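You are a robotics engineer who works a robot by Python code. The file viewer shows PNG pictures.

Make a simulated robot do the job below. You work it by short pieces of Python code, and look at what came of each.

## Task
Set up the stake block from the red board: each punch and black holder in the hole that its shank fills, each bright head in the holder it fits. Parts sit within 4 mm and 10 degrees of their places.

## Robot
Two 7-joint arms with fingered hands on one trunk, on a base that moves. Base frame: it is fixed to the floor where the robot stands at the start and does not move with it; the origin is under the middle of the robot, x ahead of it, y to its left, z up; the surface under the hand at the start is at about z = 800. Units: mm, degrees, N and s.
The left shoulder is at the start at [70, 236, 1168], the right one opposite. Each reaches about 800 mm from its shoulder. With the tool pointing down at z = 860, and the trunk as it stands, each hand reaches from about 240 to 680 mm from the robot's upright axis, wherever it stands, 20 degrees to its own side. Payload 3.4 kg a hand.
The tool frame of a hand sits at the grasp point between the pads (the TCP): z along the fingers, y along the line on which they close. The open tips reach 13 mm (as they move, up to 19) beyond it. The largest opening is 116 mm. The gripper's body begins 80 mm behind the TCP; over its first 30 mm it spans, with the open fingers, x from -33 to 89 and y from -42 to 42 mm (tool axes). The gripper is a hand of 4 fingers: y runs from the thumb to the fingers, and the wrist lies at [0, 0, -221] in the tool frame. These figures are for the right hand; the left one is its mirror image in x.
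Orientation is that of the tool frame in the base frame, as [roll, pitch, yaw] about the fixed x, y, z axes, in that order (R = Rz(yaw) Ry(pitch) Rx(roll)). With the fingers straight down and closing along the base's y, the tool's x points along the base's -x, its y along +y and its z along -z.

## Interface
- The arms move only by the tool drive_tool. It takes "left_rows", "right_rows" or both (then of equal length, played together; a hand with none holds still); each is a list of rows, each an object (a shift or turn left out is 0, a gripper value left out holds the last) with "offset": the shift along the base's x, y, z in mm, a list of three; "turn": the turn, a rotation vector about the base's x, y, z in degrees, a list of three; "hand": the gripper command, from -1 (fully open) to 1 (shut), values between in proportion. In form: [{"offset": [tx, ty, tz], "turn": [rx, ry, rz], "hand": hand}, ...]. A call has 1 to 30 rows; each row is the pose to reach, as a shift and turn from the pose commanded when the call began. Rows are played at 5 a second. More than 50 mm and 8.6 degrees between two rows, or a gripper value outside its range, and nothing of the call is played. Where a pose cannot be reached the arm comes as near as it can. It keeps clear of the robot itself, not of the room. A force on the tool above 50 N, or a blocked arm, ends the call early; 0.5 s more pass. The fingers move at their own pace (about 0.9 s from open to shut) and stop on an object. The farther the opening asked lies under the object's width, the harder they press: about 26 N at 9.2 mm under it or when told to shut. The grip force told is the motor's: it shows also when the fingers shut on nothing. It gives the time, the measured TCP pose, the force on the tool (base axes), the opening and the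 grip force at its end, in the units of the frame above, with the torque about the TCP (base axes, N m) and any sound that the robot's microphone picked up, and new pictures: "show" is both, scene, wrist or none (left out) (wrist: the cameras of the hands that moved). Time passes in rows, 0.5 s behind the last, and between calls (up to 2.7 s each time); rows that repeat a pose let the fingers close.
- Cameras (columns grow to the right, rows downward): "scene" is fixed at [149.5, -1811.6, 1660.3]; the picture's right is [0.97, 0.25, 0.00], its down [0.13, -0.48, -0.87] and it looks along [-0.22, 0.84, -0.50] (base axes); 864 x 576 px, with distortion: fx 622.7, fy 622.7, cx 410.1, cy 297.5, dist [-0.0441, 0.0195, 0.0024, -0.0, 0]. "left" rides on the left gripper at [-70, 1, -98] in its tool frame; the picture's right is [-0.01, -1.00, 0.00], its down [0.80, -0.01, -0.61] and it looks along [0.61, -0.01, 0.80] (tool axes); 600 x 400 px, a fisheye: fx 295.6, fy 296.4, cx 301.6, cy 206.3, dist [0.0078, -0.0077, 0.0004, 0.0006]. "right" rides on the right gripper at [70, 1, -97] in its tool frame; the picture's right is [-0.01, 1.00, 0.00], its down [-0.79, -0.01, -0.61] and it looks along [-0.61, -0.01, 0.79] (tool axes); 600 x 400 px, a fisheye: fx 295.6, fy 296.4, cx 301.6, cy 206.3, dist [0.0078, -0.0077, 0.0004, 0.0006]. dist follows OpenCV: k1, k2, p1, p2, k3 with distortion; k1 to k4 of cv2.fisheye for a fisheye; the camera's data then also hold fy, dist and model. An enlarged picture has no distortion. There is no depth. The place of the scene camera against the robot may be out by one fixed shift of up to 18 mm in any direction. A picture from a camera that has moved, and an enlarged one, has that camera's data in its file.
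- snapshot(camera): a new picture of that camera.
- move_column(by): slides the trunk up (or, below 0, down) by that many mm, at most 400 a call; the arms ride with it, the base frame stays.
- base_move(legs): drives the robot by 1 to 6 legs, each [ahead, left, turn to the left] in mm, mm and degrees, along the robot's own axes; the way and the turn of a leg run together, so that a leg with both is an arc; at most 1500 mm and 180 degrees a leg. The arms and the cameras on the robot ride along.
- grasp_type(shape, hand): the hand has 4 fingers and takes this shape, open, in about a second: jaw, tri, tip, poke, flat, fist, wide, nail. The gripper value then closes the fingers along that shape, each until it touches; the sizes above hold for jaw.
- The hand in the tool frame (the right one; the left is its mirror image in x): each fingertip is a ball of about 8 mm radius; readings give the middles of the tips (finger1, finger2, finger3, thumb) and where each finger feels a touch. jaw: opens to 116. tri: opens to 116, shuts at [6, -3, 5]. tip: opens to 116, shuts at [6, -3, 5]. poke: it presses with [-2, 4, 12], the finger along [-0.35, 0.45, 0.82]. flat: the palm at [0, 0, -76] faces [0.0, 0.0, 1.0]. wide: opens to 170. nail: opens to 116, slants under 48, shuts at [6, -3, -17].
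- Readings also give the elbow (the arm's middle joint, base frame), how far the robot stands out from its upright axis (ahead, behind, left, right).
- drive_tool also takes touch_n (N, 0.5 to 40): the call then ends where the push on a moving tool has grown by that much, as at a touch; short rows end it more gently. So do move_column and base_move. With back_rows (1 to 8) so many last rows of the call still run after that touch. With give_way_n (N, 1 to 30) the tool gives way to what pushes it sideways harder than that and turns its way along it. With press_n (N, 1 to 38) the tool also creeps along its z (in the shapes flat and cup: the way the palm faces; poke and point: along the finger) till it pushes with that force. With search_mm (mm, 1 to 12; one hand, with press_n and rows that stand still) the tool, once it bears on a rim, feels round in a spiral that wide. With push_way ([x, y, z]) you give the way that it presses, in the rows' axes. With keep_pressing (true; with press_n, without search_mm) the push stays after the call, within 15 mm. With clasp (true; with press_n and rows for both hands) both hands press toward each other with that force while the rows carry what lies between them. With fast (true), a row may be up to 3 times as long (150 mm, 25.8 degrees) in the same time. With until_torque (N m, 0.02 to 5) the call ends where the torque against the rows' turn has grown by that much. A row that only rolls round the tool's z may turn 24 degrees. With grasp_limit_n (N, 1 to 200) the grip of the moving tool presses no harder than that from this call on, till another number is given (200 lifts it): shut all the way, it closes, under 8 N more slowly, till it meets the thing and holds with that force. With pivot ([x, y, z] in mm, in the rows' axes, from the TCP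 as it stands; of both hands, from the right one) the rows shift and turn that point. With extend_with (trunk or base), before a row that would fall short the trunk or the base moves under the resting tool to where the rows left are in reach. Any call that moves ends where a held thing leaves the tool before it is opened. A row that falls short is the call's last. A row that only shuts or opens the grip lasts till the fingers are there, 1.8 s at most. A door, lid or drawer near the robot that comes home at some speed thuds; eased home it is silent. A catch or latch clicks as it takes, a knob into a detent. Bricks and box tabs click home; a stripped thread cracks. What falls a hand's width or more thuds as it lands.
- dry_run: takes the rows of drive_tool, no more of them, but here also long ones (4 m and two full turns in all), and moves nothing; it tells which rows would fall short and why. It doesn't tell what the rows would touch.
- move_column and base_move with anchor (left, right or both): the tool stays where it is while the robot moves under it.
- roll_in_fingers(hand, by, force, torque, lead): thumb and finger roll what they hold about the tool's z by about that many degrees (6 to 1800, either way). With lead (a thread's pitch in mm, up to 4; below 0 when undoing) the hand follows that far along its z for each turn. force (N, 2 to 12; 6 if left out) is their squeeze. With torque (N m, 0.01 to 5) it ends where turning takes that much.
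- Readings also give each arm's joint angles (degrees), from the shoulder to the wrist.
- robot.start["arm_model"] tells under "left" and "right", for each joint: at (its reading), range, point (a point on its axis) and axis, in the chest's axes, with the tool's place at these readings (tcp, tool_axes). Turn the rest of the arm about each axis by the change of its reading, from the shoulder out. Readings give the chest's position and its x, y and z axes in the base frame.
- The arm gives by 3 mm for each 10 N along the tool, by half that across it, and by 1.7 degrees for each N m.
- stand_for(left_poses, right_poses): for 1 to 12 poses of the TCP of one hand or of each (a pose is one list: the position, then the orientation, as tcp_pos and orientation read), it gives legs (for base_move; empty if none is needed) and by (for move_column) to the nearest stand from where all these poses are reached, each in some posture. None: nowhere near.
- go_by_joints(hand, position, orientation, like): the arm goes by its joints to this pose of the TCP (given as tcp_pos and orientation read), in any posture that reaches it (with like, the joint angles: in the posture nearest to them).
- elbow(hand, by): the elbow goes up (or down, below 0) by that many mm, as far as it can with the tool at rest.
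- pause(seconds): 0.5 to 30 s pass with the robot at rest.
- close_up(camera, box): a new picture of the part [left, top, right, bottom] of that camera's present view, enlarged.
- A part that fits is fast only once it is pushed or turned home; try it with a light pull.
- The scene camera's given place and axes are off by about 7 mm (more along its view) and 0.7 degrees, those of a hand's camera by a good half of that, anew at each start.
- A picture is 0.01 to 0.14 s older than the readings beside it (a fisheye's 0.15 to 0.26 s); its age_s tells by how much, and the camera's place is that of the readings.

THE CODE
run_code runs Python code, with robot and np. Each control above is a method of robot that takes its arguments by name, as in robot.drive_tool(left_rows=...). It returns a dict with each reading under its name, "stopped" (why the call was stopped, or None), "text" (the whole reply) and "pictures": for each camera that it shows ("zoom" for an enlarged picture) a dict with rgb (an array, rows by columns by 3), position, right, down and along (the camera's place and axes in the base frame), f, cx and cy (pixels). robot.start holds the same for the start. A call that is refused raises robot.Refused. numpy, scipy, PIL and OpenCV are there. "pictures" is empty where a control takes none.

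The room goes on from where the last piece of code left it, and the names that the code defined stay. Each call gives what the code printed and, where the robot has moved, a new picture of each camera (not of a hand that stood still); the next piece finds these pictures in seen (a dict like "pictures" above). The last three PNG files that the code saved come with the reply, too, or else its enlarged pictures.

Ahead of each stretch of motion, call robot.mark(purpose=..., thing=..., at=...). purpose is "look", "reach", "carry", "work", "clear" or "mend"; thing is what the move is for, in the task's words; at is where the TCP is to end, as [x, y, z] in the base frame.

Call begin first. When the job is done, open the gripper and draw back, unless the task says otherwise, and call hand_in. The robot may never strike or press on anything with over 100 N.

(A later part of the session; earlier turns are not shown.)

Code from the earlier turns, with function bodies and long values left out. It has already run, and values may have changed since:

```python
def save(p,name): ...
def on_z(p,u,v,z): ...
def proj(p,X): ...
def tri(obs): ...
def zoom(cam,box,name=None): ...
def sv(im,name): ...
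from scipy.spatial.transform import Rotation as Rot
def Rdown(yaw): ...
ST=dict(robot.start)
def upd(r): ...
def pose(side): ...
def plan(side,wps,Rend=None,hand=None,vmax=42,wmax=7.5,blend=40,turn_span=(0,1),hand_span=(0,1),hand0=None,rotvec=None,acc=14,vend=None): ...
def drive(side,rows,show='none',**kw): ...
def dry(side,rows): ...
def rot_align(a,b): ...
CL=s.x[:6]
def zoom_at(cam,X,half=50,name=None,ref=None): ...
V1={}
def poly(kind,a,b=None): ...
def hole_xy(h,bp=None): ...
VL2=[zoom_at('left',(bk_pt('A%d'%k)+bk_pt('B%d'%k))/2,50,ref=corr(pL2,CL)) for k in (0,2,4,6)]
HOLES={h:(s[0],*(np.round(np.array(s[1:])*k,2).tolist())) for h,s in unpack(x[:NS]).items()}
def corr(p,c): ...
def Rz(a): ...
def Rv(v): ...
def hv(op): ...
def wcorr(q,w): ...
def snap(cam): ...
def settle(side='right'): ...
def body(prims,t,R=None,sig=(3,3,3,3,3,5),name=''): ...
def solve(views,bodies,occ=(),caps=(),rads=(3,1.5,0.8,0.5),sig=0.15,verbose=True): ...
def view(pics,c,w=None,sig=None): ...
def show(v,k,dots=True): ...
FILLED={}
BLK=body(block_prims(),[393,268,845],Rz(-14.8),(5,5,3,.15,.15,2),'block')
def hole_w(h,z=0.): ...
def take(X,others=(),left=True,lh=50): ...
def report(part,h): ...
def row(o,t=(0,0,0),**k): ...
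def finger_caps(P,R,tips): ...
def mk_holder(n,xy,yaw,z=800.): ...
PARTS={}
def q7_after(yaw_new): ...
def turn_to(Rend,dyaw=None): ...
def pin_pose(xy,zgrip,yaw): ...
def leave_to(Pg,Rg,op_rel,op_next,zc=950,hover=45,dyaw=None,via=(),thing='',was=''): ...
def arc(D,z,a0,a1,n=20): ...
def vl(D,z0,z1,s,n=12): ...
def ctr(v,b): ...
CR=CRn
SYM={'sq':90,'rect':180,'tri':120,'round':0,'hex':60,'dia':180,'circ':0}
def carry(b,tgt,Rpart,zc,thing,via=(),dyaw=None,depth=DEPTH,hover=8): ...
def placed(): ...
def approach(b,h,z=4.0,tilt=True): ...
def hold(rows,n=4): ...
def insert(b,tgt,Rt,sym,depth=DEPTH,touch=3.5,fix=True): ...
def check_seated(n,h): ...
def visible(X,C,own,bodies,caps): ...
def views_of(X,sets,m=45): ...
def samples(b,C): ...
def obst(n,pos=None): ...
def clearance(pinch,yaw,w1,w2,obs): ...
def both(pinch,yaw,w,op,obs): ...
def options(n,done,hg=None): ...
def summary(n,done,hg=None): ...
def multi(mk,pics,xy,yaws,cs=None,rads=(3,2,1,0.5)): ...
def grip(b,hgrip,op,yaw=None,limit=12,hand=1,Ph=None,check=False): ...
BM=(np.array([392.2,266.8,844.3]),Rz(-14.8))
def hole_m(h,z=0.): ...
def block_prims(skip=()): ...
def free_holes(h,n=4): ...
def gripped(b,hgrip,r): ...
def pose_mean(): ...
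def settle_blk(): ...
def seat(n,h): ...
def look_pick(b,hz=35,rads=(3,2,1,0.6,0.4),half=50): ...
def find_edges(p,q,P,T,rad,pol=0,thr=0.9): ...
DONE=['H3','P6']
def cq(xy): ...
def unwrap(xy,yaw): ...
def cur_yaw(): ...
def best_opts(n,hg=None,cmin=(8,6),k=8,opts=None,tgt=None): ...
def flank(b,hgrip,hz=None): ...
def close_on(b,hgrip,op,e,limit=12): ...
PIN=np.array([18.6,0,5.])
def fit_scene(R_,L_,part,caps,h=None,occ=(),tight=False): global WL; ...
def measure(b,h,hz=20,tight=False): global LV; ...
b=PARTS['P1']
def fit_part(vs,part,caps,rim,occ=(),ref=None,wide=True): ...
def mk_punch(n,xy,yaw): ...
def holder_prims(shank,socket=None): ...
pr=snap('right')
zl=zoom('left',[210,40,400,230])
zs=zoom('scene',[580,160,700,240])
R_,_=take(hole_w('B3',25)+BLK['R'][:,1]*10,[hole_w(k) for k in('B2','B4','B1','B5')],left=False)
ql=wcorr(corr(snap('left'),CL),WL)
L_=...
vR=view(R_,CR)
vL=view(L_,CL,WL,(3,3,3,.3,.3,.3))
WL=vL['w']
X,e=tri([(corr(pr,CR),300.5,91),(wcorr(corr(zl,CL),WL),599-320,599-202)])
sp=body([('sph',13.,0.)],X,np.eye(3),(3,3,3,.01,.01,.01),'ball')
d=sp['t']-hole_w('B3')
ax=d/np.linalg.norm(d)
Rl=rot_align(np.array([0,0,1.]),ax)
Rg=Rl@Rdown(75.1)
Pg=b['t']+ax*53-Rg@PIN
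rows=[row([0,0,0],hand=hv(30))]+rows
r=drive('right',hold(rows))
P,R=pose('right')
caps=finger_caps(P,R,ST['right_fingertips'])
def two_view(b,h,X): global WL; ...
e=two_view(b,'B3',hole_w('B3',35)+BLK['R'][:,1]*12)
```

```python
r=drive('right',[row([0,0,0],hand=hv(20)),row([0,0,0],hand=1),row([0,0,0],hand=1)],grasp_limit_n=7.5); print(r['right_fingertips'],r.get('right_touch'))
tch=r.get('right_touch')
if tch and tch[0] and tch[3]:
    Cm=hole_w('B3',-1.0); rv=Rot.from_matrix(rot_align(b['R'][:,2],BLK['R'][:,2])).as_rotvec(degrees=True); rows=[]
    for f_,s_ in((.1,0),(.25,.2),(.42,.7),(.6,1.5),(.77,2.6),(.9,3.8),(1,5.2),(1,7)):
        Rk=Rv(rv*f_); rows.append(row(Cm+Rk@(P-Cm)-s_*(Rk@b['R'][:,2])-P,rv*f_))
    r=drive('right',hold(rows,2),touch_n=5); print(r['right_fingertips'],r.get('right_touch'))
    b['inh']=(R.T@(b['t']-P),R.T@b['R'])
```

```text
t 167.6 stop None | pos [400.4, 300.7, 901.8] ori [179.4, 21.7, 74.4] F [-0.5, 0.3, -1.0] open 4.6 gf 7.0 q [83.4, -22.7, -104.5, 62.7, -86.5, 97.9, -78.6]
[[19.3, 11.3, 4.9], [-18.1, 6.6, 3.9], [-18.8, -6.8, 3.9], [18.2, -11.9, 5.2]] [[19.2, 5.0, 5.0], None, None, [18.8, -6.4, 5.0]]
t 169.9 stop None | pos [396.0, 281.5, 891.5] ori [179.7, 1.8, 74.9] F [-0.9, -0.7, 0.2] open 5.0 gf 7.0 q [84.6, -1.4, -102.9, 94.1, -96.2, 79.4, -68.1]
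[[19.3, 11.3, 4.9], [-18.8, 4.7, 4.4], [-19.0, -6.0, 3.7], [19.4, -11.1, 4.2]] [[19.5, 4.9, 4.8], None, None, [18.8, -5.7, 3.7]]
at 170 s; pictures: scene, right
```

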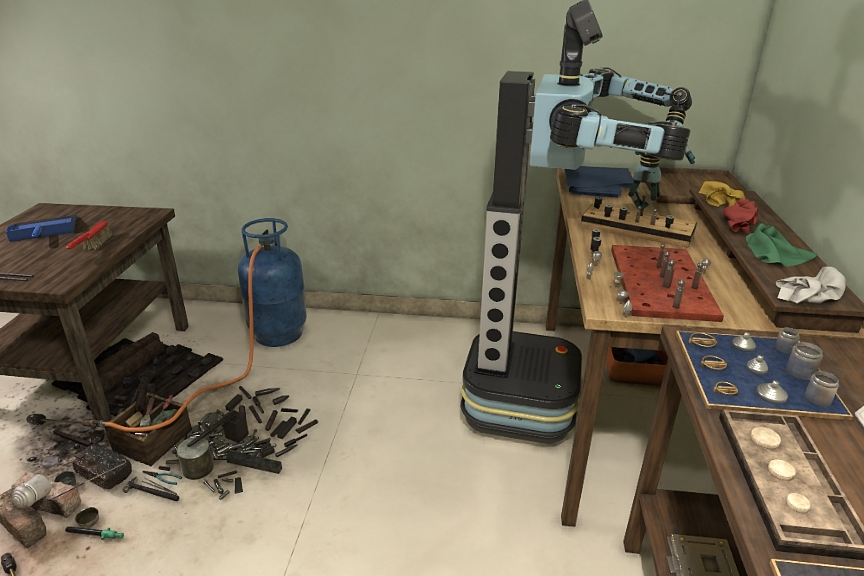

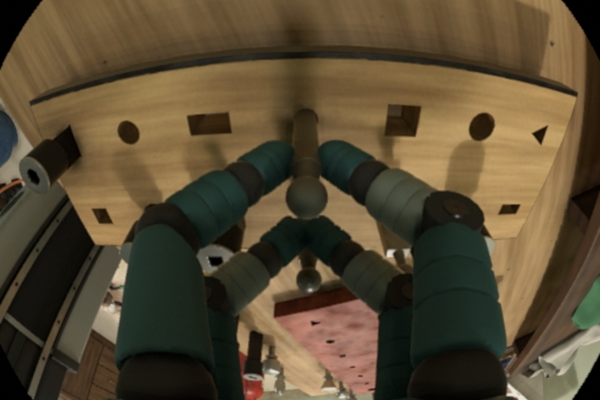

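```python
r=drive('right',[row([0,0,-d_]) for d_ in (3,7,11,13.5,15,16.2,17.4,18.6,19.8)],touch_n=3)
settle(); P,R=pose('right'); b['t'],b['R']=P+R@b['inh'][0],R@b['inh'][1]; report(b,'B3'); print(r.get('right_touch'))
```

```text
t 172.5 stop stopped in row 9 (right hand): the force on the tool changed by as much as was asked; the commanded pose now lies on the row's line, as far along as the tool got | pos [396.6, 281.4, 874.4] ori [179.6, 1.7, 74.7] F [0.6, -2.6, -0.2] open 5.2 gf 7.5 q [83.0, -2.1, -104.5, 92.6, -97.6, 77.9, -68.3]
foot-hole (block axes) [  0.82  -2.54 -30.55] tilt [-0.24  0.53] yaw 15.05 sd [0.08 0.23 0.23 0.26 0.09 0.01] | block [392.8  269.4  844.97] -14.89
[[18.7, 4.5, 3.5], None, None, [18.3, -6.3, 4.2]]
at 173 s; pictures: scene, right
```

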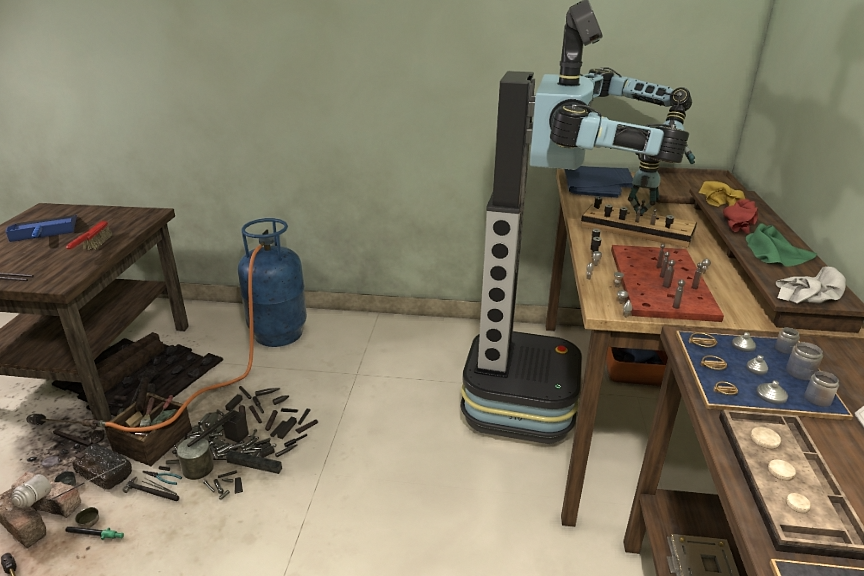

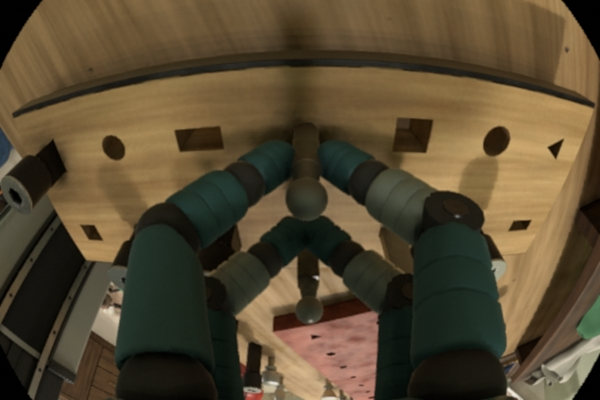

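```python
seat('P1','B3'); DONE.append('P1')
o=best_opts('P4',54.5,cmin=(8,4))
_,y1,y2,_,_=o[0]
b=PARTS['P4']; Pg,Rg=pin_pose(b['t'],810.6+54.5,y1)
r=leave_to(Pg,Rg,21,32,zc=950,hover=50,thing='punch',was='punch')
if r:
    i1=look_pick(b,55); i2=check_seated('P1','B3'); sv(np.hstack([i1,i2]),'a1.png')
```

```text
now 75 P4 []
Traceback (most recent call last):
  File "code101", line 4, in <module>
    _,y1,y2,_,_=o[0]
                ~^^^
IndexError: list index out of range
at 173 s; pictures: none, as the robot has not moved
```

```python
print(options('P4',DONE,54.5)); print(cq(hole_m('B4')),cq(PARTS['P4']['t']))
for hg in(54.5,56,57): print(hg,sorted({(c,float(d)) for _,c,_,d in options('P4',DONE,hg)}))
```

```text
[(58, -15, np.float64(25.8), np.float64(-1.0)), (58, 75, np.float64(25.8), np.float64(-4.4)), (58, 165, np.float64(25.8), np.float64(5.3)), (58, -105, np.float64(25.8), np.float64(-4.4)), (148, 75, np.float64(3.9), np.float64(-4.4)), (148, 165, np.float64(3.9), np.float64(5.3)), (148, -105, np.float64(3.9), np.float64(-4.4)), (148, -15, np.float64(3.9), np.float64(-1.0)), (-122, 165, np.float64(-9.7), np.float64(5.3)), (-122, -105, np.float64(-9.7), np.float64(-4.4)), (-122, -15, np.float64(-9.7), np.float64(-1.0)), (-122, 75, np.float64(-9.7), np.float64(-4.4)), (-32, -105, np.float64(-9.7), np.float64(-4.4)), (-32, -15, np.float64(-9.7), np.float64(-1.0)), (-32, 75, np.float64(-9.7), np.float64(-4.4)), (-32, 165, np.float64(-9.7), np.float64(5.3))]
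-3.1737095666323754 -53.568074878717795
54.5 [(-105, -4.4), (-15, -1.0), (75, -4.4), (165, 5.3)]
56 [(-105, -3.6), (-15, -1.0), (75, -3.6), (165, 6.5)]
57 [(-105, -3.0), (-15, -1.0), (75, -3.0), (165, 7.3)]
at 173 s; pictures: none, as the robot has not moved
```

```python
settle(); P,R=pose('right'); b=PARTS['P4']
def to_row(Pt,Rt): return row(Pt-P,Rot.from_matrix(Rt@R.T).as_rotvec(degrees=True))
P1_,R1_=pin_pose(b['t'],866,58)
for yw in(165.2,169,173):
    P2_,R2_=pin_pose(hole_m('B4'),844.3-28+55.5,yw)
    r=robot.dry_run(right_rows=[row([0,0,70]),to_row(P1_+[0,0,80],R1_),to_row(P1_,R1_),to_row(P1_+[0,0,110],R1_),to_row(P2_+[0,0,100],R2_),to_row(P2_+[0,0,35],R2_),to_row(P2_,R2_)]); print(yw,r['text'])
```

```text
165.2 every row is in reach
right fingertips at the last pose, as now bent (base frame): [[451.0, 296.0, 873.0], [487.0, 281.0, 873.0], [484.0, 271.0, 873.0], [446.0, 276.0, 873.0]]
169 right hand would fall short: row 5, 6, 7 (row 5: joint 7 at its end (1 is at the shoulder); short by 11.0 mm and 3.0 degrees; another posture of the arm reaches the last pose; with extend_with the robot looks for a place from which the rows are in reach)
right fingertips at the last pose, as now bent (base frame): [[450.0, 296.0, 873.0], [487.0, 284.0, 873.0], [485.0, 273.0, 873.0], [446.0, 275.0, 873.0]]
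173 right hand would fall short: row 5, 6, 7 (row 5: joint 7 at its end (1 is at the shoulder); short by 22.0 mm and 6.0 degrees; another posture of the arm reaches the last pose; with extend_with the robot looks for a place from which the rows are in reach)
right fingertips at the last pose, as now bent (base frame): [[450.0, 296.0, 873.0], [487.0, 286.0, 873.0], [485.0, 275.0, 873.0], [447.0, 275.0, 873.0]]
at 173 s; pictures: scene
```

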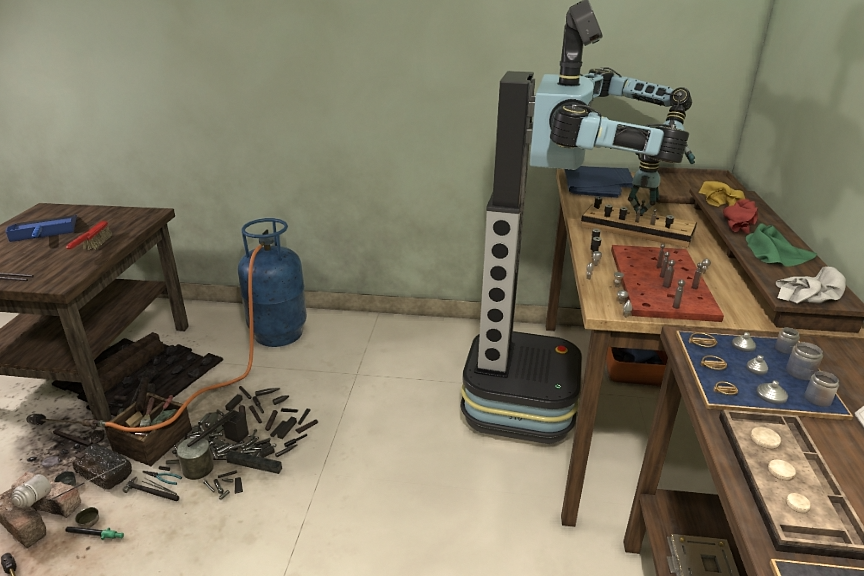

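```python
inb=[o for m in FILLED.values() for o in obst(m)]
print([(y,round(both(hole_m('B4',55-28),y,16.85,26,inb),1)) for y in(150,155,157,160,165)])
y1=58.1-8
Pg,Rg=pin_pose(b['t'],810.6+54.5,y1)
print(both(b['t']+[0,0,54.5],y1,17,32,[o for m in('P2','P3','P5','P7') for o in obst(m)]))
r=leave_to(Pg,Rg,21,32,zc=950,hover=50,thing='punch',was='punch')
if r:
    i1=look_pick(b,55); i2=check_seated('P1','B3'); sv(np.hstack([i1,i2]),'a1.png')
```

```text
[(150, np.float64(9.2)), (155, np.float64(7.4)), (157, np.float64(6.8)), (160, np.float64(6.2)), (165, np.float64(5.7))]
20.14632423467198
t 178.4 stop None | pos [436.3, -179.6, 922.2] ori [180.0, -0.1, 50.0] F [-0.3, -0.3, 0.1] open 32.1 gf 0.1 q [87.1, 87.8, -100.3, 120.0, -96.8, 78.5, -107.1]
v0/part n106 med0.04 in100%
P4 [ 447.81 -164.66  811.3 ] shift [1.55 2.43 0.7 ] yaw 55.8 tilt [ 0.01 -0.24] [0.16 0.14 0.28 0.14 0.13 0.6 ]
v0/set n67 med0.03 in100%
P1 in B3 foot [ -0.07   0.29 -27.82] tilt [ 0.17 -0.65] block moved [-0.42  2.9   1.28]
at 178 s; pictures: scene, right, a1.png
```

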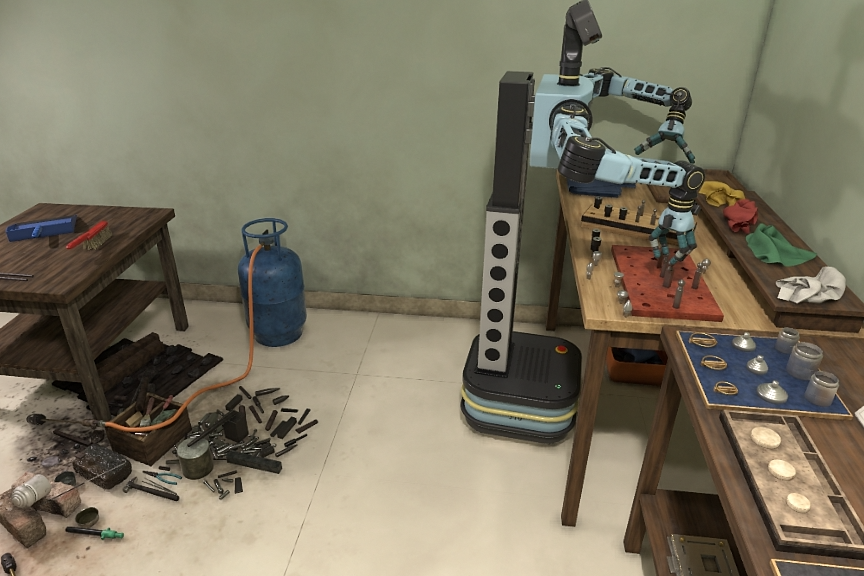

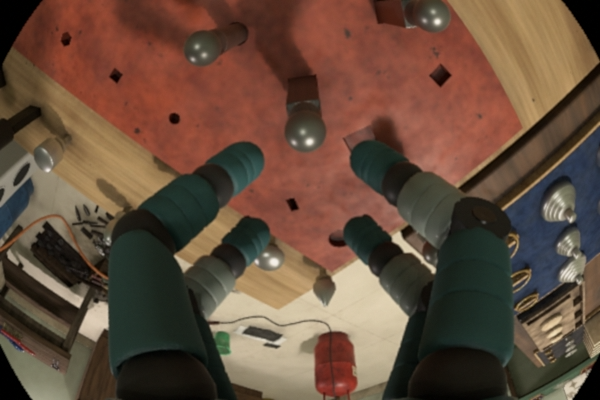

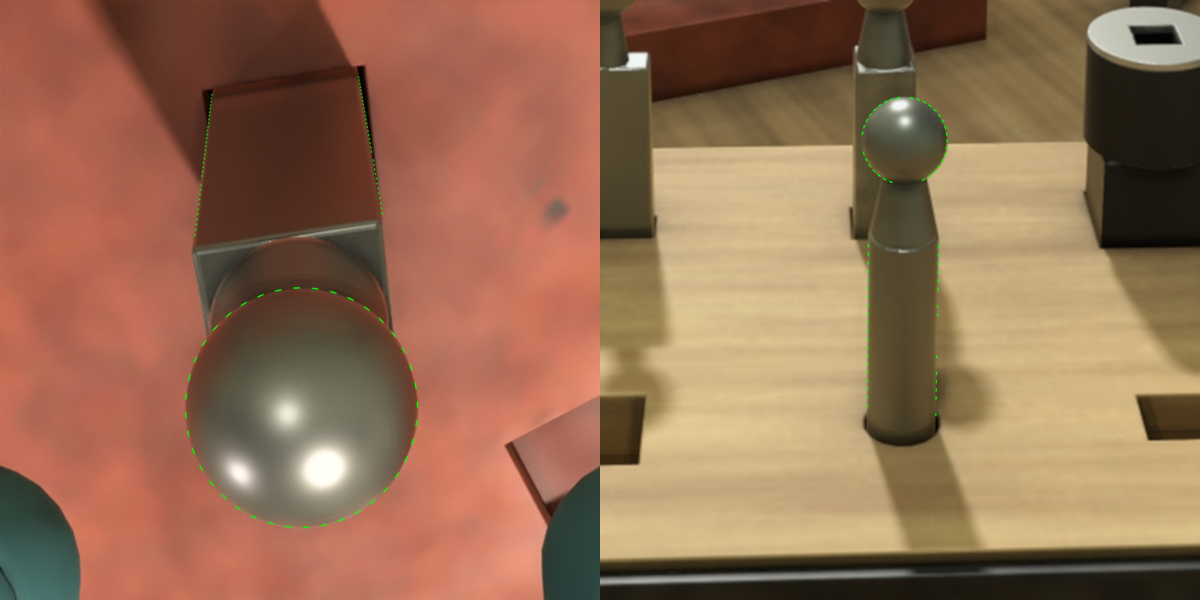

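```python
b['R']=Rz(58.2)
r=grip(b,54.5,32,yaw=y1,Ph=Pg+[0,0,50])
b['b0']=25
r=carry(b,hole_m('B4'),BM[1]@Rz(180),985,'punch',hover=10)
if r: print(r['right_fingertips'],r.get('right_touch')); e=measure(b,'B4')
```

```text
hover lag [1.13 1.04 1.75]
t 181.4 stop None | pos [435.9, -176.6, 871.1] ori [180.0, -0.1, 50.0] F [0.6, 0.8, -0.2] open 8.4 gf 11.9 q [81.2, 84.6, -103.6, 116.9, -101.4, 70.4, -105.6]
tips [[19.1, 14.9, 5.0], [-19.2, 5.1, 3.7], [-19.2, -7.1, 4.0], [19.4, -13.4, 4.6]] touch [[17.7, 9.6, 4.9], None, None, [19.1, -8.0, 4.2]]
t 187.1 stop None | pos [467.9, 275.8, 910.5] ori [179.9, 0.2, 156.7] F [0.1, 0.5, -1.9] open 7.8 gf 12.2 q [87.0, 0.5, -100.6, 83.8, -92.2, 78.9, -162.9]
[[19.0, 14.2, 4.7], [-19.2, 5.1, 3.7], [-19.2, -5.9, 4.5], [18.6, -12.9, 3.3]] [[17.5, 8.9, 5.3], None, None, [18.6, -7.8, 3.5]]
scores [250, 121, 199, 218, 245, 247, 173, 175, 167, 230, 237, 233, 226, 233, 132, 139]
v0/block n17 med0.08 in100% | v0/part n116 med0.03 in100% | v1/block n174 med0.03 in100% | v1/part n139 med0.02 in100%
foot-hole (block axes) [ 1.92 -1.79  7.89] tilt [2.01 0.4 ] yaw 175.4 sd [0.04 0.03 0.08 0.04 0.03 0.12] | block [392.   267.91 843.44] -15.26
in hand [18.78  0.31 58.97] lean [-1.92  0.61]
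at 187 s; pictures: scene, right, a1.png
```

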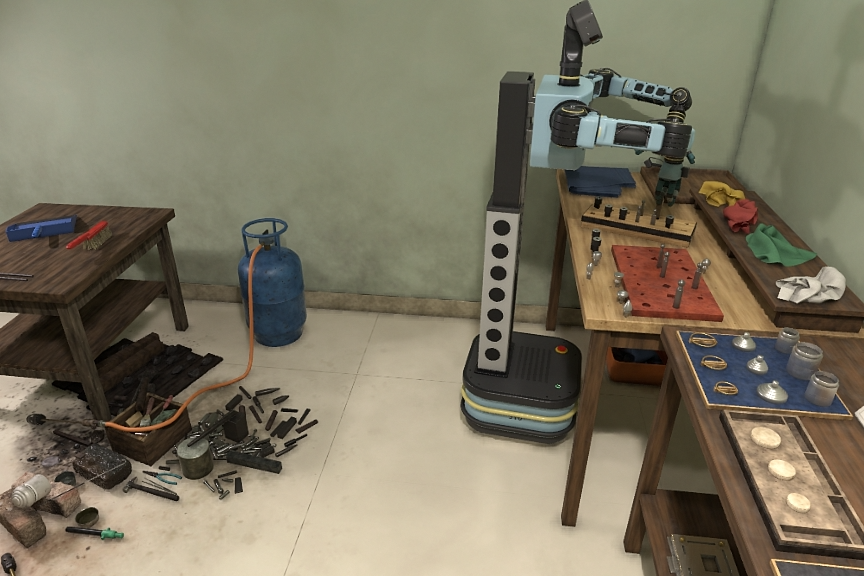

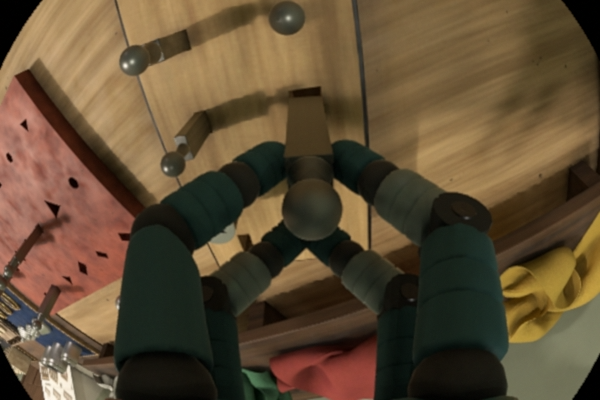

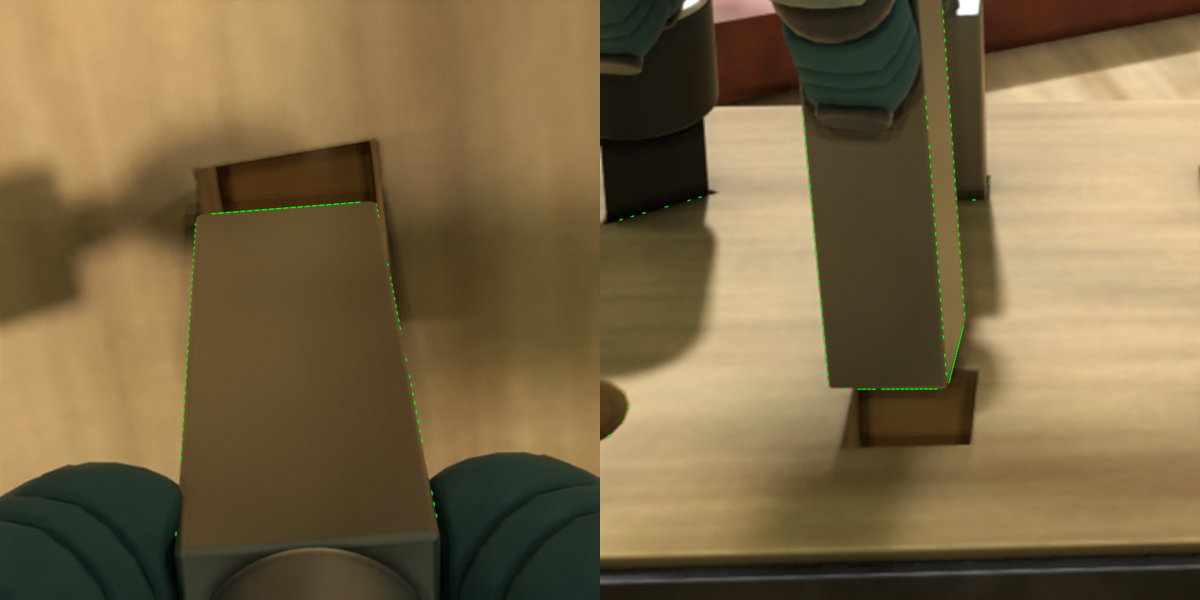

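```python
vR,vL=LV
q=vR['q'][0]; pr=corr(snap('right'),CR)
# outline from the left camera (far long edge) and from the first overview
for v_,pts in ((wcorr(corr(VL2[1],CL),np.array([-3.56,-0.82,-2.35,0.23,0.1,-0.2])),[(100,478),(500,468)]),):
    B0=(np.array([391.17,267.26,844.22]),Rz(-14.825))
    for uv in pts: print(B0[1].T@(on_z(v_,*uv,844.22)-B0[0]))
q1=corr(V1['k1'],np.array([-2.29,-5.04,1.38,-0.42,-0.05,0.07]))
for uv in ((303,510),(32,435),(590,157)): print(B0[1].T@(on_z(q1,*uv,844.22)-B0[0]))
_s2=samples
def samples(b,C):
    P,T,pol=_s2(b,C)
    if b['name']=='block' and b.get('out') is not None:
        c=(C-b['t'])@b['R']; hl,hw=b['out']; Ps,Ts=[P],[T]
        for s in(-1,1):
            if s*c[1]<hw-5: x=np.arange(-hl+6,hl-5,3.); Ps.append(np.c_[x,np.full(len(x),s*hw),0*x]); Ts.append(np.tile([-s,0,0.],(len(x),1)))
            if s*c[0]<hl-5: y=np.arange(-hw+6,hw-5,3.); Ps.append(np.c_[np.full(len(y),s*hl),y,0*y]); Ts.append(np.tile([0,s,0.],(len(y),1)))
        n=sum(len(p) for p in Ps)-len(P); return np.vstack(Ps),np.vstack(Ts),np.r_[pol,np.zeros(n)]
    return P,T,pol
```

```text
[-124.76  -63.3     0.  ]
[-15.92 -60.97   0.  ]
[175.76  61.62   0.  ]
[174.88 -61.77   0.  ]
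[49.28 62.16  0.  ]
at 187 s; pictures: none, as the robot has not moved
```

```python
def samples(b,C):
    P,T,pol=_s2(b,C)
    if b['name']=='block' and b.get('out') is not None:
        c=(C-b['t'])@b['R']; hl,hw=b['out']; Ps,Ts=[P],[T]
        if c[2]/np.hypot(c[1],1)>1.0:
            for s in(-1,1):
                if s*c[1]<hw-5: x=np.arange(-hl+6,hl-5,3.); x=x[np.abs(x-c[0])<170]; Ps.append(np.c_[x,np.full(len(x),s*hw),0*x]); Ts.append(np.tile([-s,0,0.],(len(x),1)))
                if s*c[0]<hl-5 and abs(s*hl-c[0])<170: y=np.arange(-hw+6,hw-5,3.); Ps.append(np.c_[np.full(len(y),s*hl),y,0*y]); Ts.append(np.tile([0,s,0.],(len(y),1)))
        n=sum(len(p) for p in Ps)-len(P); return np.vstack(Ps),np.vstack(Ts),np.r_[pol,-np.ones(n)]
    return P,T,pol
Bt=body([('ring',poly(*s)+hole_xy(h),0.,1) for h,s in HOLES.items()],B0[0],B0[1],(3,3,3,.3,.3,1),'block'); v=view([V1['k1'],V1['k2']],CR); solve([v],[Bt],rads=(3,1,0.5))
q=v['q'][0]
def edge_off(p,q,Pl,Tl,B):
    X=Pl@B['R'].T+B['t']; uv,n,sc,ok=find_edges(p,q,X,Tl@B['R'].T,3.0,-1,thr=5)
    return (on_z(q,uv[ok,0],uv[ok,1],B['t'][2])-B['t'])@B['R']
x=np.arange(60,165,5.); print(edge_off(V1['k1'],q,np.c_[x,0*x+62,0*x],np.tile([-1,0,0.],(len(x),1)),Bt)[:,1])
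y=np.arange(-55,55,6.); print(edge_off(V1['k1'],q,np.c_[0*y+175,y,0*y],np.tile([0,1,0.],(len(y),1)),Bt)[:,0])
x=np.arange(0,90,5.)
for k,p in enumerate(vR['pics']):
    for s in(-1,1): print(k,s,edge_off(p,vR['q'][k],np.c_[x,0*x+s*62,0*x],np.tile([-s,0,0.],(len(x),1)),BLK)[:,1])
```

```text
v0/block n289 med0.03 in100%
[61.92 61.96 61.93 61.95 61.97 61.92 61.91 61.88 61.87 61.97 61.89 61.87 61.85 61.88 61.9  61.92 61.92 61.88 61.9  61.93 61.9 ]
[174.99 174.99 175.01 174.98 175.02 175.01 175.   175.   174.98 175.   175.02 175.02 175.03 175.03 175.   175.02 175.02 175.01 175.01]
0 -1 []
0 1 []
1 -1 []
1 1 []
2 -1 []
2 1 [61.43 61.45]
3 -1 [-62.51 -62.47 -62.44 -62.41 -62.39 -62.36 -62.33]
3 1 []
4 -1 []
4 1 []
at 187 s; pictures: none, as the robot has not moved
```

```python
BLK['out']=(175.0,61.95)
def edge_spots(h,n=3):
    P,R=pose('right'); q=corr(snap('right'),CR); caps=finger_caps(P,R,ST['right_fingertips']); x0=hole_xy(h)[0]; out=[]
    C=BLK['R'].T@(q['position']-BLK['t'])
    groups=[[(np.clip(x0+dx,-160,160),s*62) for dx in(-60,-40,-20,0,20,40,60)] for s in(-1,1) if s*C[1]<57]+[[(s*175,y) for y in(-40,0,40)] for s in(-1,1) if s*C[0]<170 and abs(s*175-x0)<80]
    for g in groups:
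        X=np.c_[np.array(g,float),np.zeros(len(g))]@BLK['R'].T+BLK['t']; uv=proj(q,X)
        ok=(uv[:,0]>25)&(uv[:,0]<575)&(uv[:,1]>15)&(uv[:,1]<340)&visible(X,q['position'],None,placed(),caps)
        if ok.any(): d=np.linalg.norm(X-hole_w(h),axis=1)+1e3*~ok; out.append(X[d.argmin()])
    return out[:n]
def fit_scene(R_,L_,part,caps,h=None,occ=(),tight=False):
    global WL
    BLK['prims']=block_prims([h]); BLK['sig']=np.array([4,4,1.5,.15,.15,2]); vR=view(R_,CR); vL=view(L_,CL,WL,(3,3,3,.3,.3,.3)); vs=[vR,vL] if L_ else [vR]
    solve(vs,[BLK],occ=[part]+list(occ),caps=caps,rads=(5,3,2,1,0.5),verbose=False)
    vL['sig']=None; rim=(hole_w(h),BLK['R'],poly(*HOLES[h])) if h else None
    if not tight: fit_part(vs,part,caps,rim,occ)
    else: part['sig']=np.minimum(part['sig'],[.15,.15,.15,.15,.15,.4])
    BLK['prims']=block_prims(); BLK['sig']=np.array([.3,.3,.3,.05,.05,.1]); vL['sig']=(.3,.3,.3,.03,.03,.03)
    solve(vs,[BLK,part],occ=occ,caps=caps,rads=(0.45,0.3) if not tight else (0.4,0.3))
    WL=vL['w']; return vR,vL
def measure(b,h,hz=20,tight=False):
    settle(); P,R=pose('right'); b['t'],b['R']=P+R@b['inh'][0],R@b['inh'][1]; b['sig']=np.array([3,3,3,3,3,4 if SYM[HOLES[h][0]] else .01]); b['piv']=40
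    fh=free_holes(h); top=b['t']+b['R'][:,2]*(b.get('zc',65))
    R_,_=take(hole_w(h,hz),[top]+[hole_w(k) for k in fh]+edge_spots(h),left=False)
    ql=wcorr(corr(snap('left'),CL),WL); L_=[zoom_at('left',hole_w(h,hz),34,ref=ql),zoom_at('left',top,40,ref=ql)]+[zoom_at('left',(hole_w('A%d'%k)+hole_w('B%d'%k))/2,55,ref=ql) for k in(1,3,5)]
    caps=finger_caps(P,R,ST['right_fingertips'])
    vR,vL=fit_scene(R_,L_,b,caps,h,occ=placed(),tight=tight); e,Rr=report(b,h); b['inh']=(R.T@(b['t']-P),R.T@b['R'])
    print('in hand',b['inh'][0],'lean',np.degrees(b['inh'][1][:2,2])); global LV; LV=(vR,vL)
    sv(np.hstack([show(vR,0),show(vL,0)[::-1,::-1]]),'a1.png'); return e
e=measure(b,'B4')
```

```text
scores [238, 239, 190, 203, 244, 238, 177, 183, 171, 239, 236, 206, 240, 236, 236, 236]
v0/block n75 med0.02 in100% | v0/part n113 med0.04 in100% | v1/block n179 med0.03 in100% | v1/part n140 med0.03 in100%
foot-hole (block axes) [ 1.87 -1.06  8.35] tilt [1.96 0.34] yaw 175.45 sd [0.04 0.03 0.07 0.04 0.04 0.12] | block [391.94 266.96 843.04] -14.94
in hand [18.81  0.39 58.9 ] lean [-1.88  0.55]
at 187 s; pictures: a1.png
```

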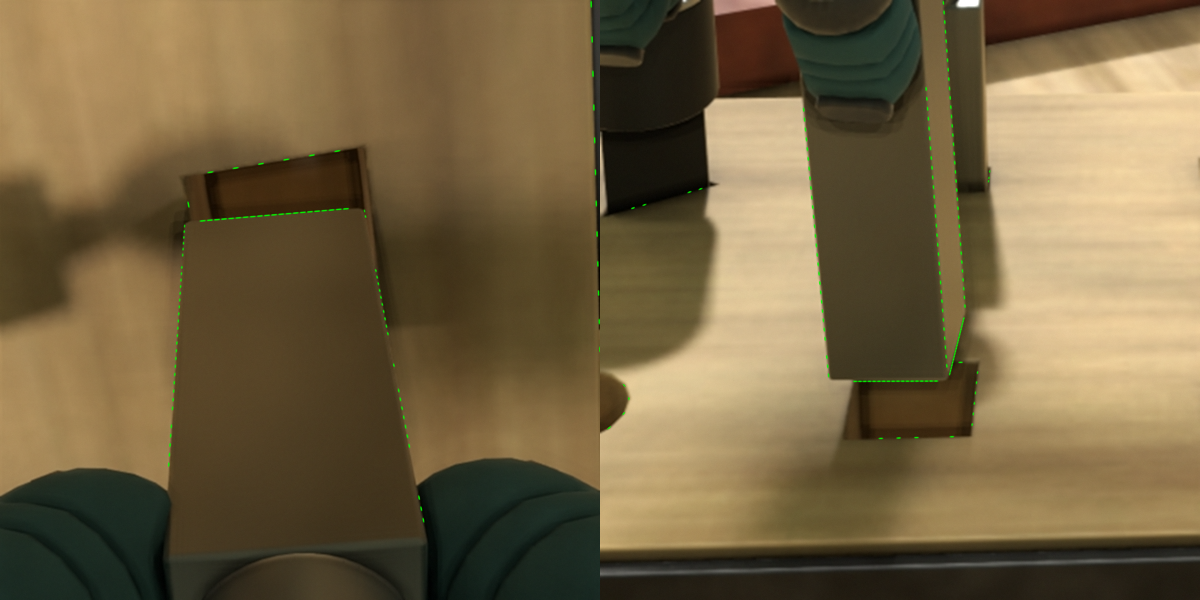

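```python
r=approach(b,'B4',4.5); e=measure(b,'B4')
```

```text
move [-3.04  2.92 -3.26] [-0.1  -1.99  4.54]
t 188.5 stop None | pos [463.7, 279.0, 909.7] ori [179.3, 2.0, 161.1] F [-0.4, -0.9, -1.5] open 7.8 gf 12.0 q [87.5, 0.0, -101.4, 85.5, -93.9, 78.2, -164.8]
scores [180, 177, 136, 144, 177, 181, 144, 141, 125, 182, 183, 158, 181, 180, 179, 161]
v0/block n71 med0.03 in100% | v0/part n124 med0.04 in100% | v1/block n168 med0.04 in100% | v1/part n81 med0.03 in99%
foot-hole (block axes) [-0.64 -0.19  6.27] tilt [ 0.28 -0.07] yaw 179.34 sd [0.04 0.03 0.07 0.04 0.04 0.15] | block [391.04 266.46 844.04] -14.86
in hand [18.98  0.31 58.85] lean [-2.01  0.59]
at 189 s; pictures: scene, right, a1.png
```

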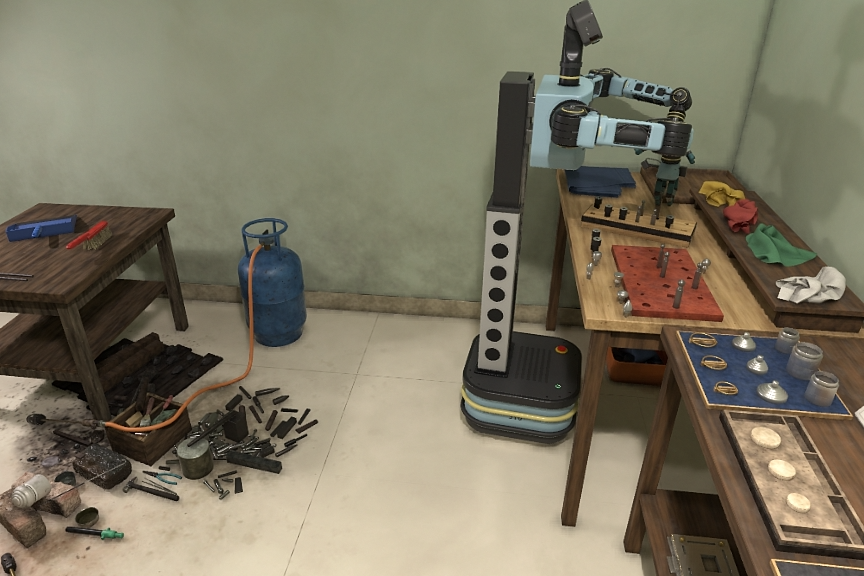

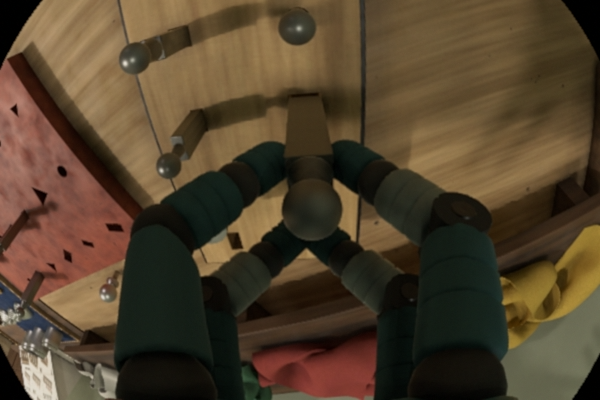

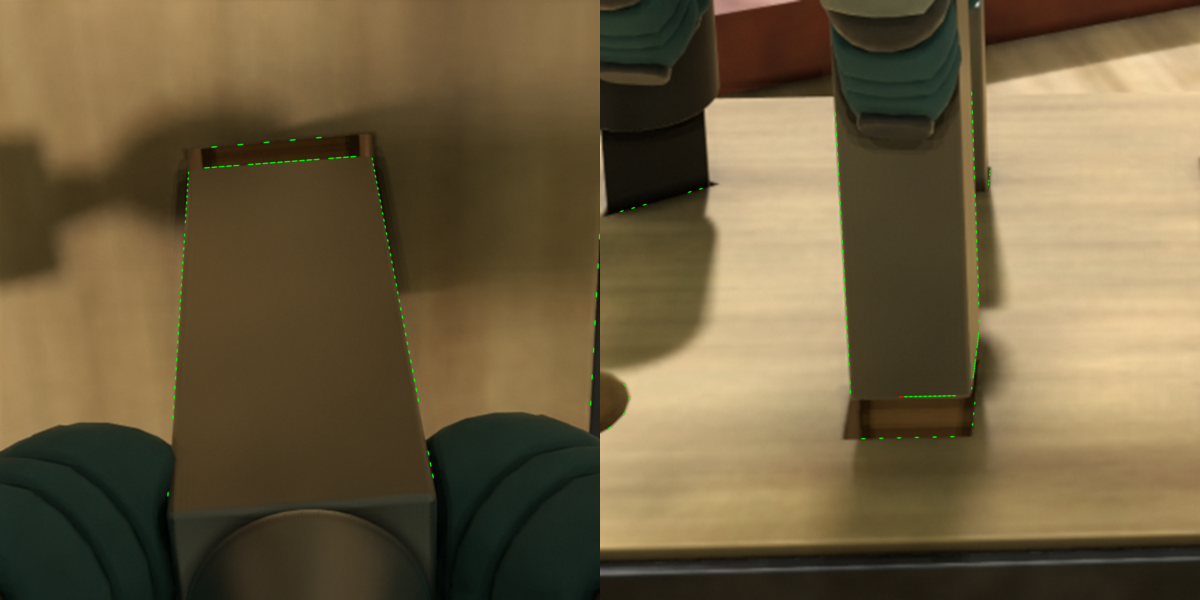

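```python
r=insert(b,hole_w('B4'),BLK['R'],90,touch=3)
```

```text
t 192.4 stop stopped in row 16 (right hand): the force on the tool changed by as much as was asked; the commanded pose now lies on the row's line, as far along as the tool got | pos [464.3, 279.1, 875.5] ori [179.2, 1.9, 161.1] F [-0.1, 0.5, 1.0] open 7.8 gf 11.9 q [84.2, -1.0, -104.2, 83.0, -96.4, 75.0, -165.3]
rows 16 foot depth -27.6 touch [[17.8, 8.9, 4.9], None, None, [19.1, -7.9, 3.7]]
at 192 s; pictures: scene, right
```

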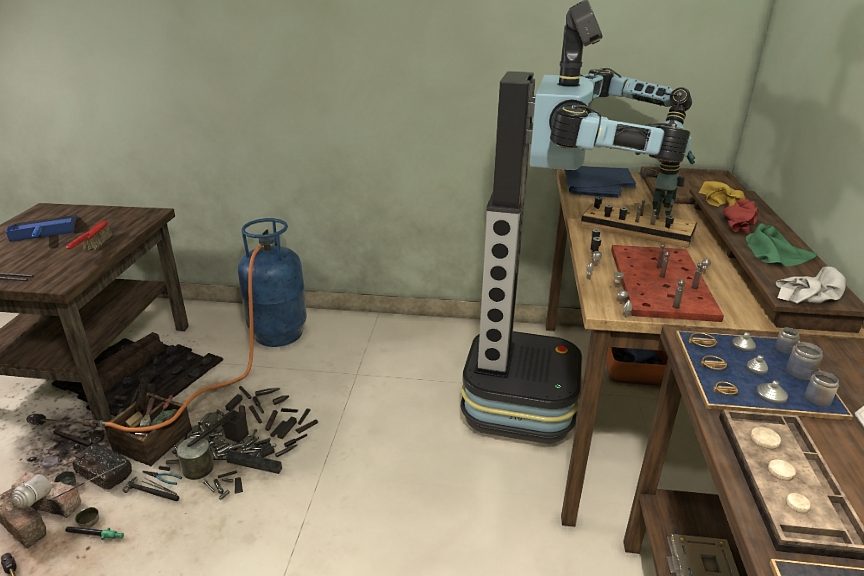

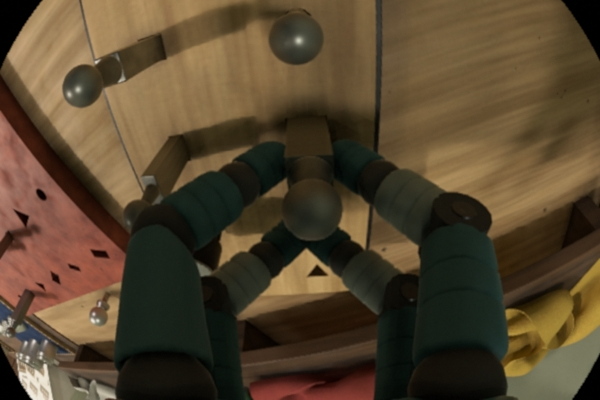

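```python
seat('P4','B4'); DONE.append('P4')
o5=best_opts('P5',55,cmin=(10,5),k=12); print(sorted({(c,d) for _,_,c,_,d in o5}))
o7=best_opts('P7',54.5,cmin=(6,5))
DONE.append('P5'); o2=best_opts('P2',54.5,cmin=(5,5)); print(options('P2',DONE,54.5)); DONE.pop()
```

```text
now 161 P5 [(124, 80, 145, 64.7, 11.3), (144, 70, 145, 61.6, 11.3), (164, 60, 145, 60.2, 11.3), (184, 50, 145, 60.2, 11.3), (204, 40, 145, 61.7, 11.3), (224, 30, 145, 64.6, 11.3), (244, 20, 145, 67.2, 11.3), (264, 10, 145, 66.4, 11.3), (284, 0, 145, 62.7, 11.3), (285, -140, -145, 70.9, 10.7), (285, -130, -145, 77.8, 10.7), (285, -120, -145, 82.7, 10.7)]
[(-165, 17.2), (-155, 17.7), (-145, 10.7), (145, 11.3)]
now 161 P7 [(155, 63, -15, 30.6, 10.7), (179, -27, -15, 41.3, 10.7), (359, -117, -15, 30.7, 10.7), (539, -207, -15, 72.2, 10.7)]
now 161 P2 [(302, -86, -165, 42.5, 23.9), (324, -26, 135, 12.3, 23.9), (564, -146, 135, 9.2, 23.9)]
[(94, 15, np.float64(4.7), np.float64(-9.9)), (94, 135, np.float64(4.7), np.float64(23.9)), (94, -105, np.float64(4.7), np.float64(-8.5)), (154, 75, np.float64(-5.7), np.float64(-8.5)), (154, -165, np.float64(-5.7), np.float64(23.9)), (154, -45, np.float64(-5.7), np.float64(-9.9)), (-146, 135, np.float64(9.2), np.float64(23.9)), (-146, -105, np.float64(9.2), np.float64(-8.5)), (-146, 15, np.float64(9.2), np.float64(-9.9)), (-86, -165, np.float64(42.5), np.float64(23.9)), (-86, -45, np.float64(42.5), np.float64(-9.9)), (-86, 75, np.float64(42.5), np.float64(-8.5)), (-26, -105, np.float64(12.3), np.float64(-8.5)), (-26, 15, np.float64(12.3), np.float64(-9.9)), (-26, 135, np.float64(12.3), np.float64(23.9)), (34, -45, np.float64(-2.5), np.float64(-9.9)), (34, 75, np.float64(-2.5), np.float64(-8.5)), (34, -165, np.float64(-2.5), np.float64(23.9))]
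at 192 s; pictures: none, as the robot has not moved
```

```python
y1=63; b=PARTS['P7']; Pg,Rg=pin_pose(b['t'],810.6+54.5,y1)
r=leave_to(Pg,Rg,26,30,zc=952,hover=48,thing='punch',was='punch')
if r:
    i1=look_pick(b,55); i2=check_seated('P4','B4'); sv(np.hstack([i1,i2]),'a1.png')
```

```text
t 198.9 stop None | pos [514.4, -172.9, 917.7] ori [179.8, -0.1, 63.0] F [-0.2, 0.9, 0.2] open 30.5 gf 0.0 q [87.1, 72.1, -100.0, 101.7, -93.7, 77.5, -122.9]
v0/part n105 med0.02 in100%
P7 [ 522.55 -155.39  810.09] shift [ 0.48  3.04 -0.51] yaw 62.9 tilt [-0.18 -0.3 ] [0.13 0.2  0.31 0.19 0.11 0.65]
v0/set n60 med0.05 in90%
P4 in B4 foot [  0.13   0.27 -28.48] tilt [-0.24 -0.6 ] block moved [-1.01 -1.81  0.96]
at 199 s; pictures: scene, right, a1.png
```

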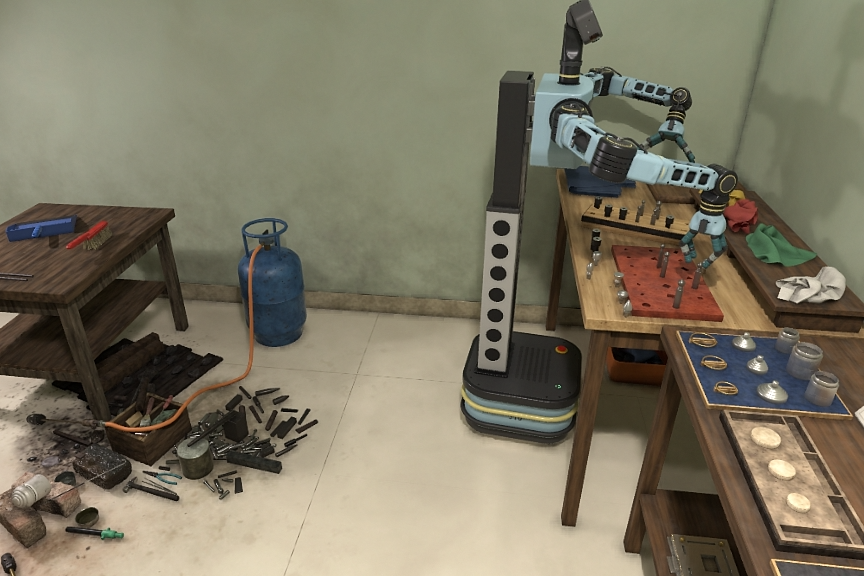

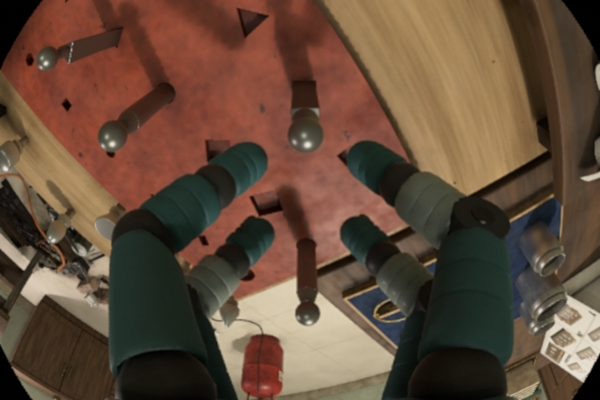

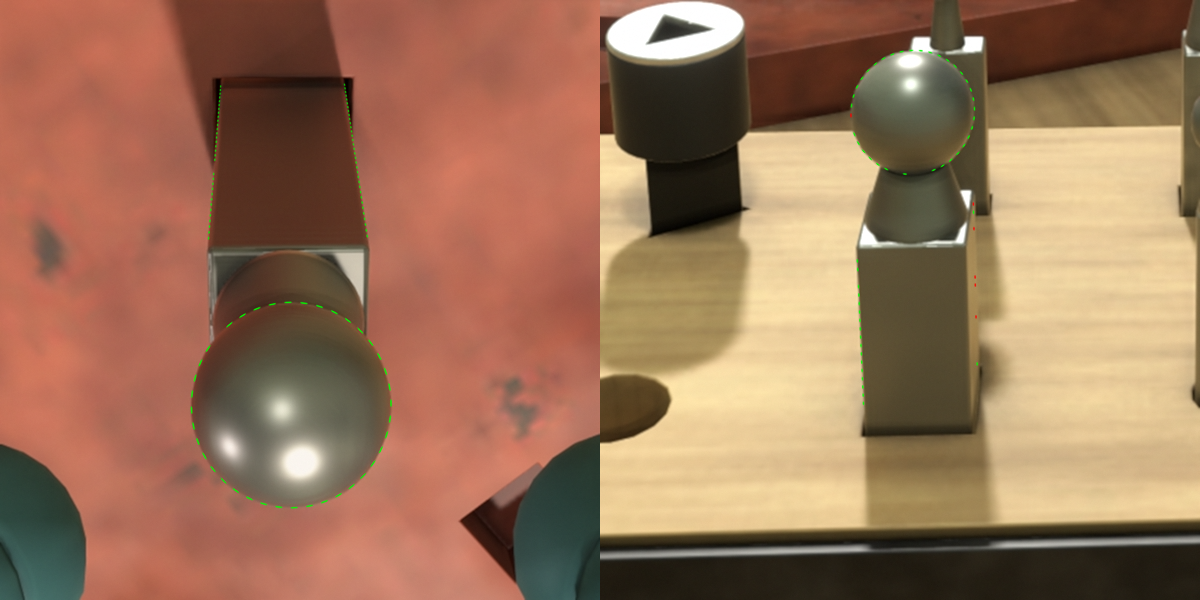

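```python
r=grip(b,54.5,30,yaw=y1,Ph=Pg+[0,0,48])
b['b0']=25
r=carry(b,hole_m('A0'),BM[1],985,'punch',hover=10,via=[[400,90,985]])
if r: print(r['right_fingertips'],r.get('right_touch')); e=measure(b,'A0')
```

```text
hover lag [ 0.13  2.06 -1.74]
t 202.1 stop None | pos [514.7, -173.0, 869.9] ori [179.8, -0.1, 63.0] F [-0.6, 0.1, -0.6] open 6.8 gf 12.1 q [81.8, 69.5, -101.8, 98.5, -96.1, 71.1, -122.6]
tips [[18.9, 13.7, 4.3], [-18.8, 4.3, 3.5], [-18.5, -6.5, 4.1], [19.1, -11.6, 4.2]] touch [[19.1, 7.7, 4.5], None, None, [17.5, -5.6, 4.1]]
right hand would fall short: row 17, 18, 19, 20 (row 17: the arm would meet the robot's body; short by 7.0 mm and 1.0 degrees; the last pose is in reach with the trunk moved by 100.0 mm; with extend_with the robot looks for a place from which the rows are in reach)
right fingertips at the last pose, as now bent (base frame): [[237.0, 264.0, 909.0], [202.0, 283.0, 910.0], [205.0, 294.0, 910.0], [243.0, 288.0, 909.0]]
at 202 s; pictures: scene, right
```

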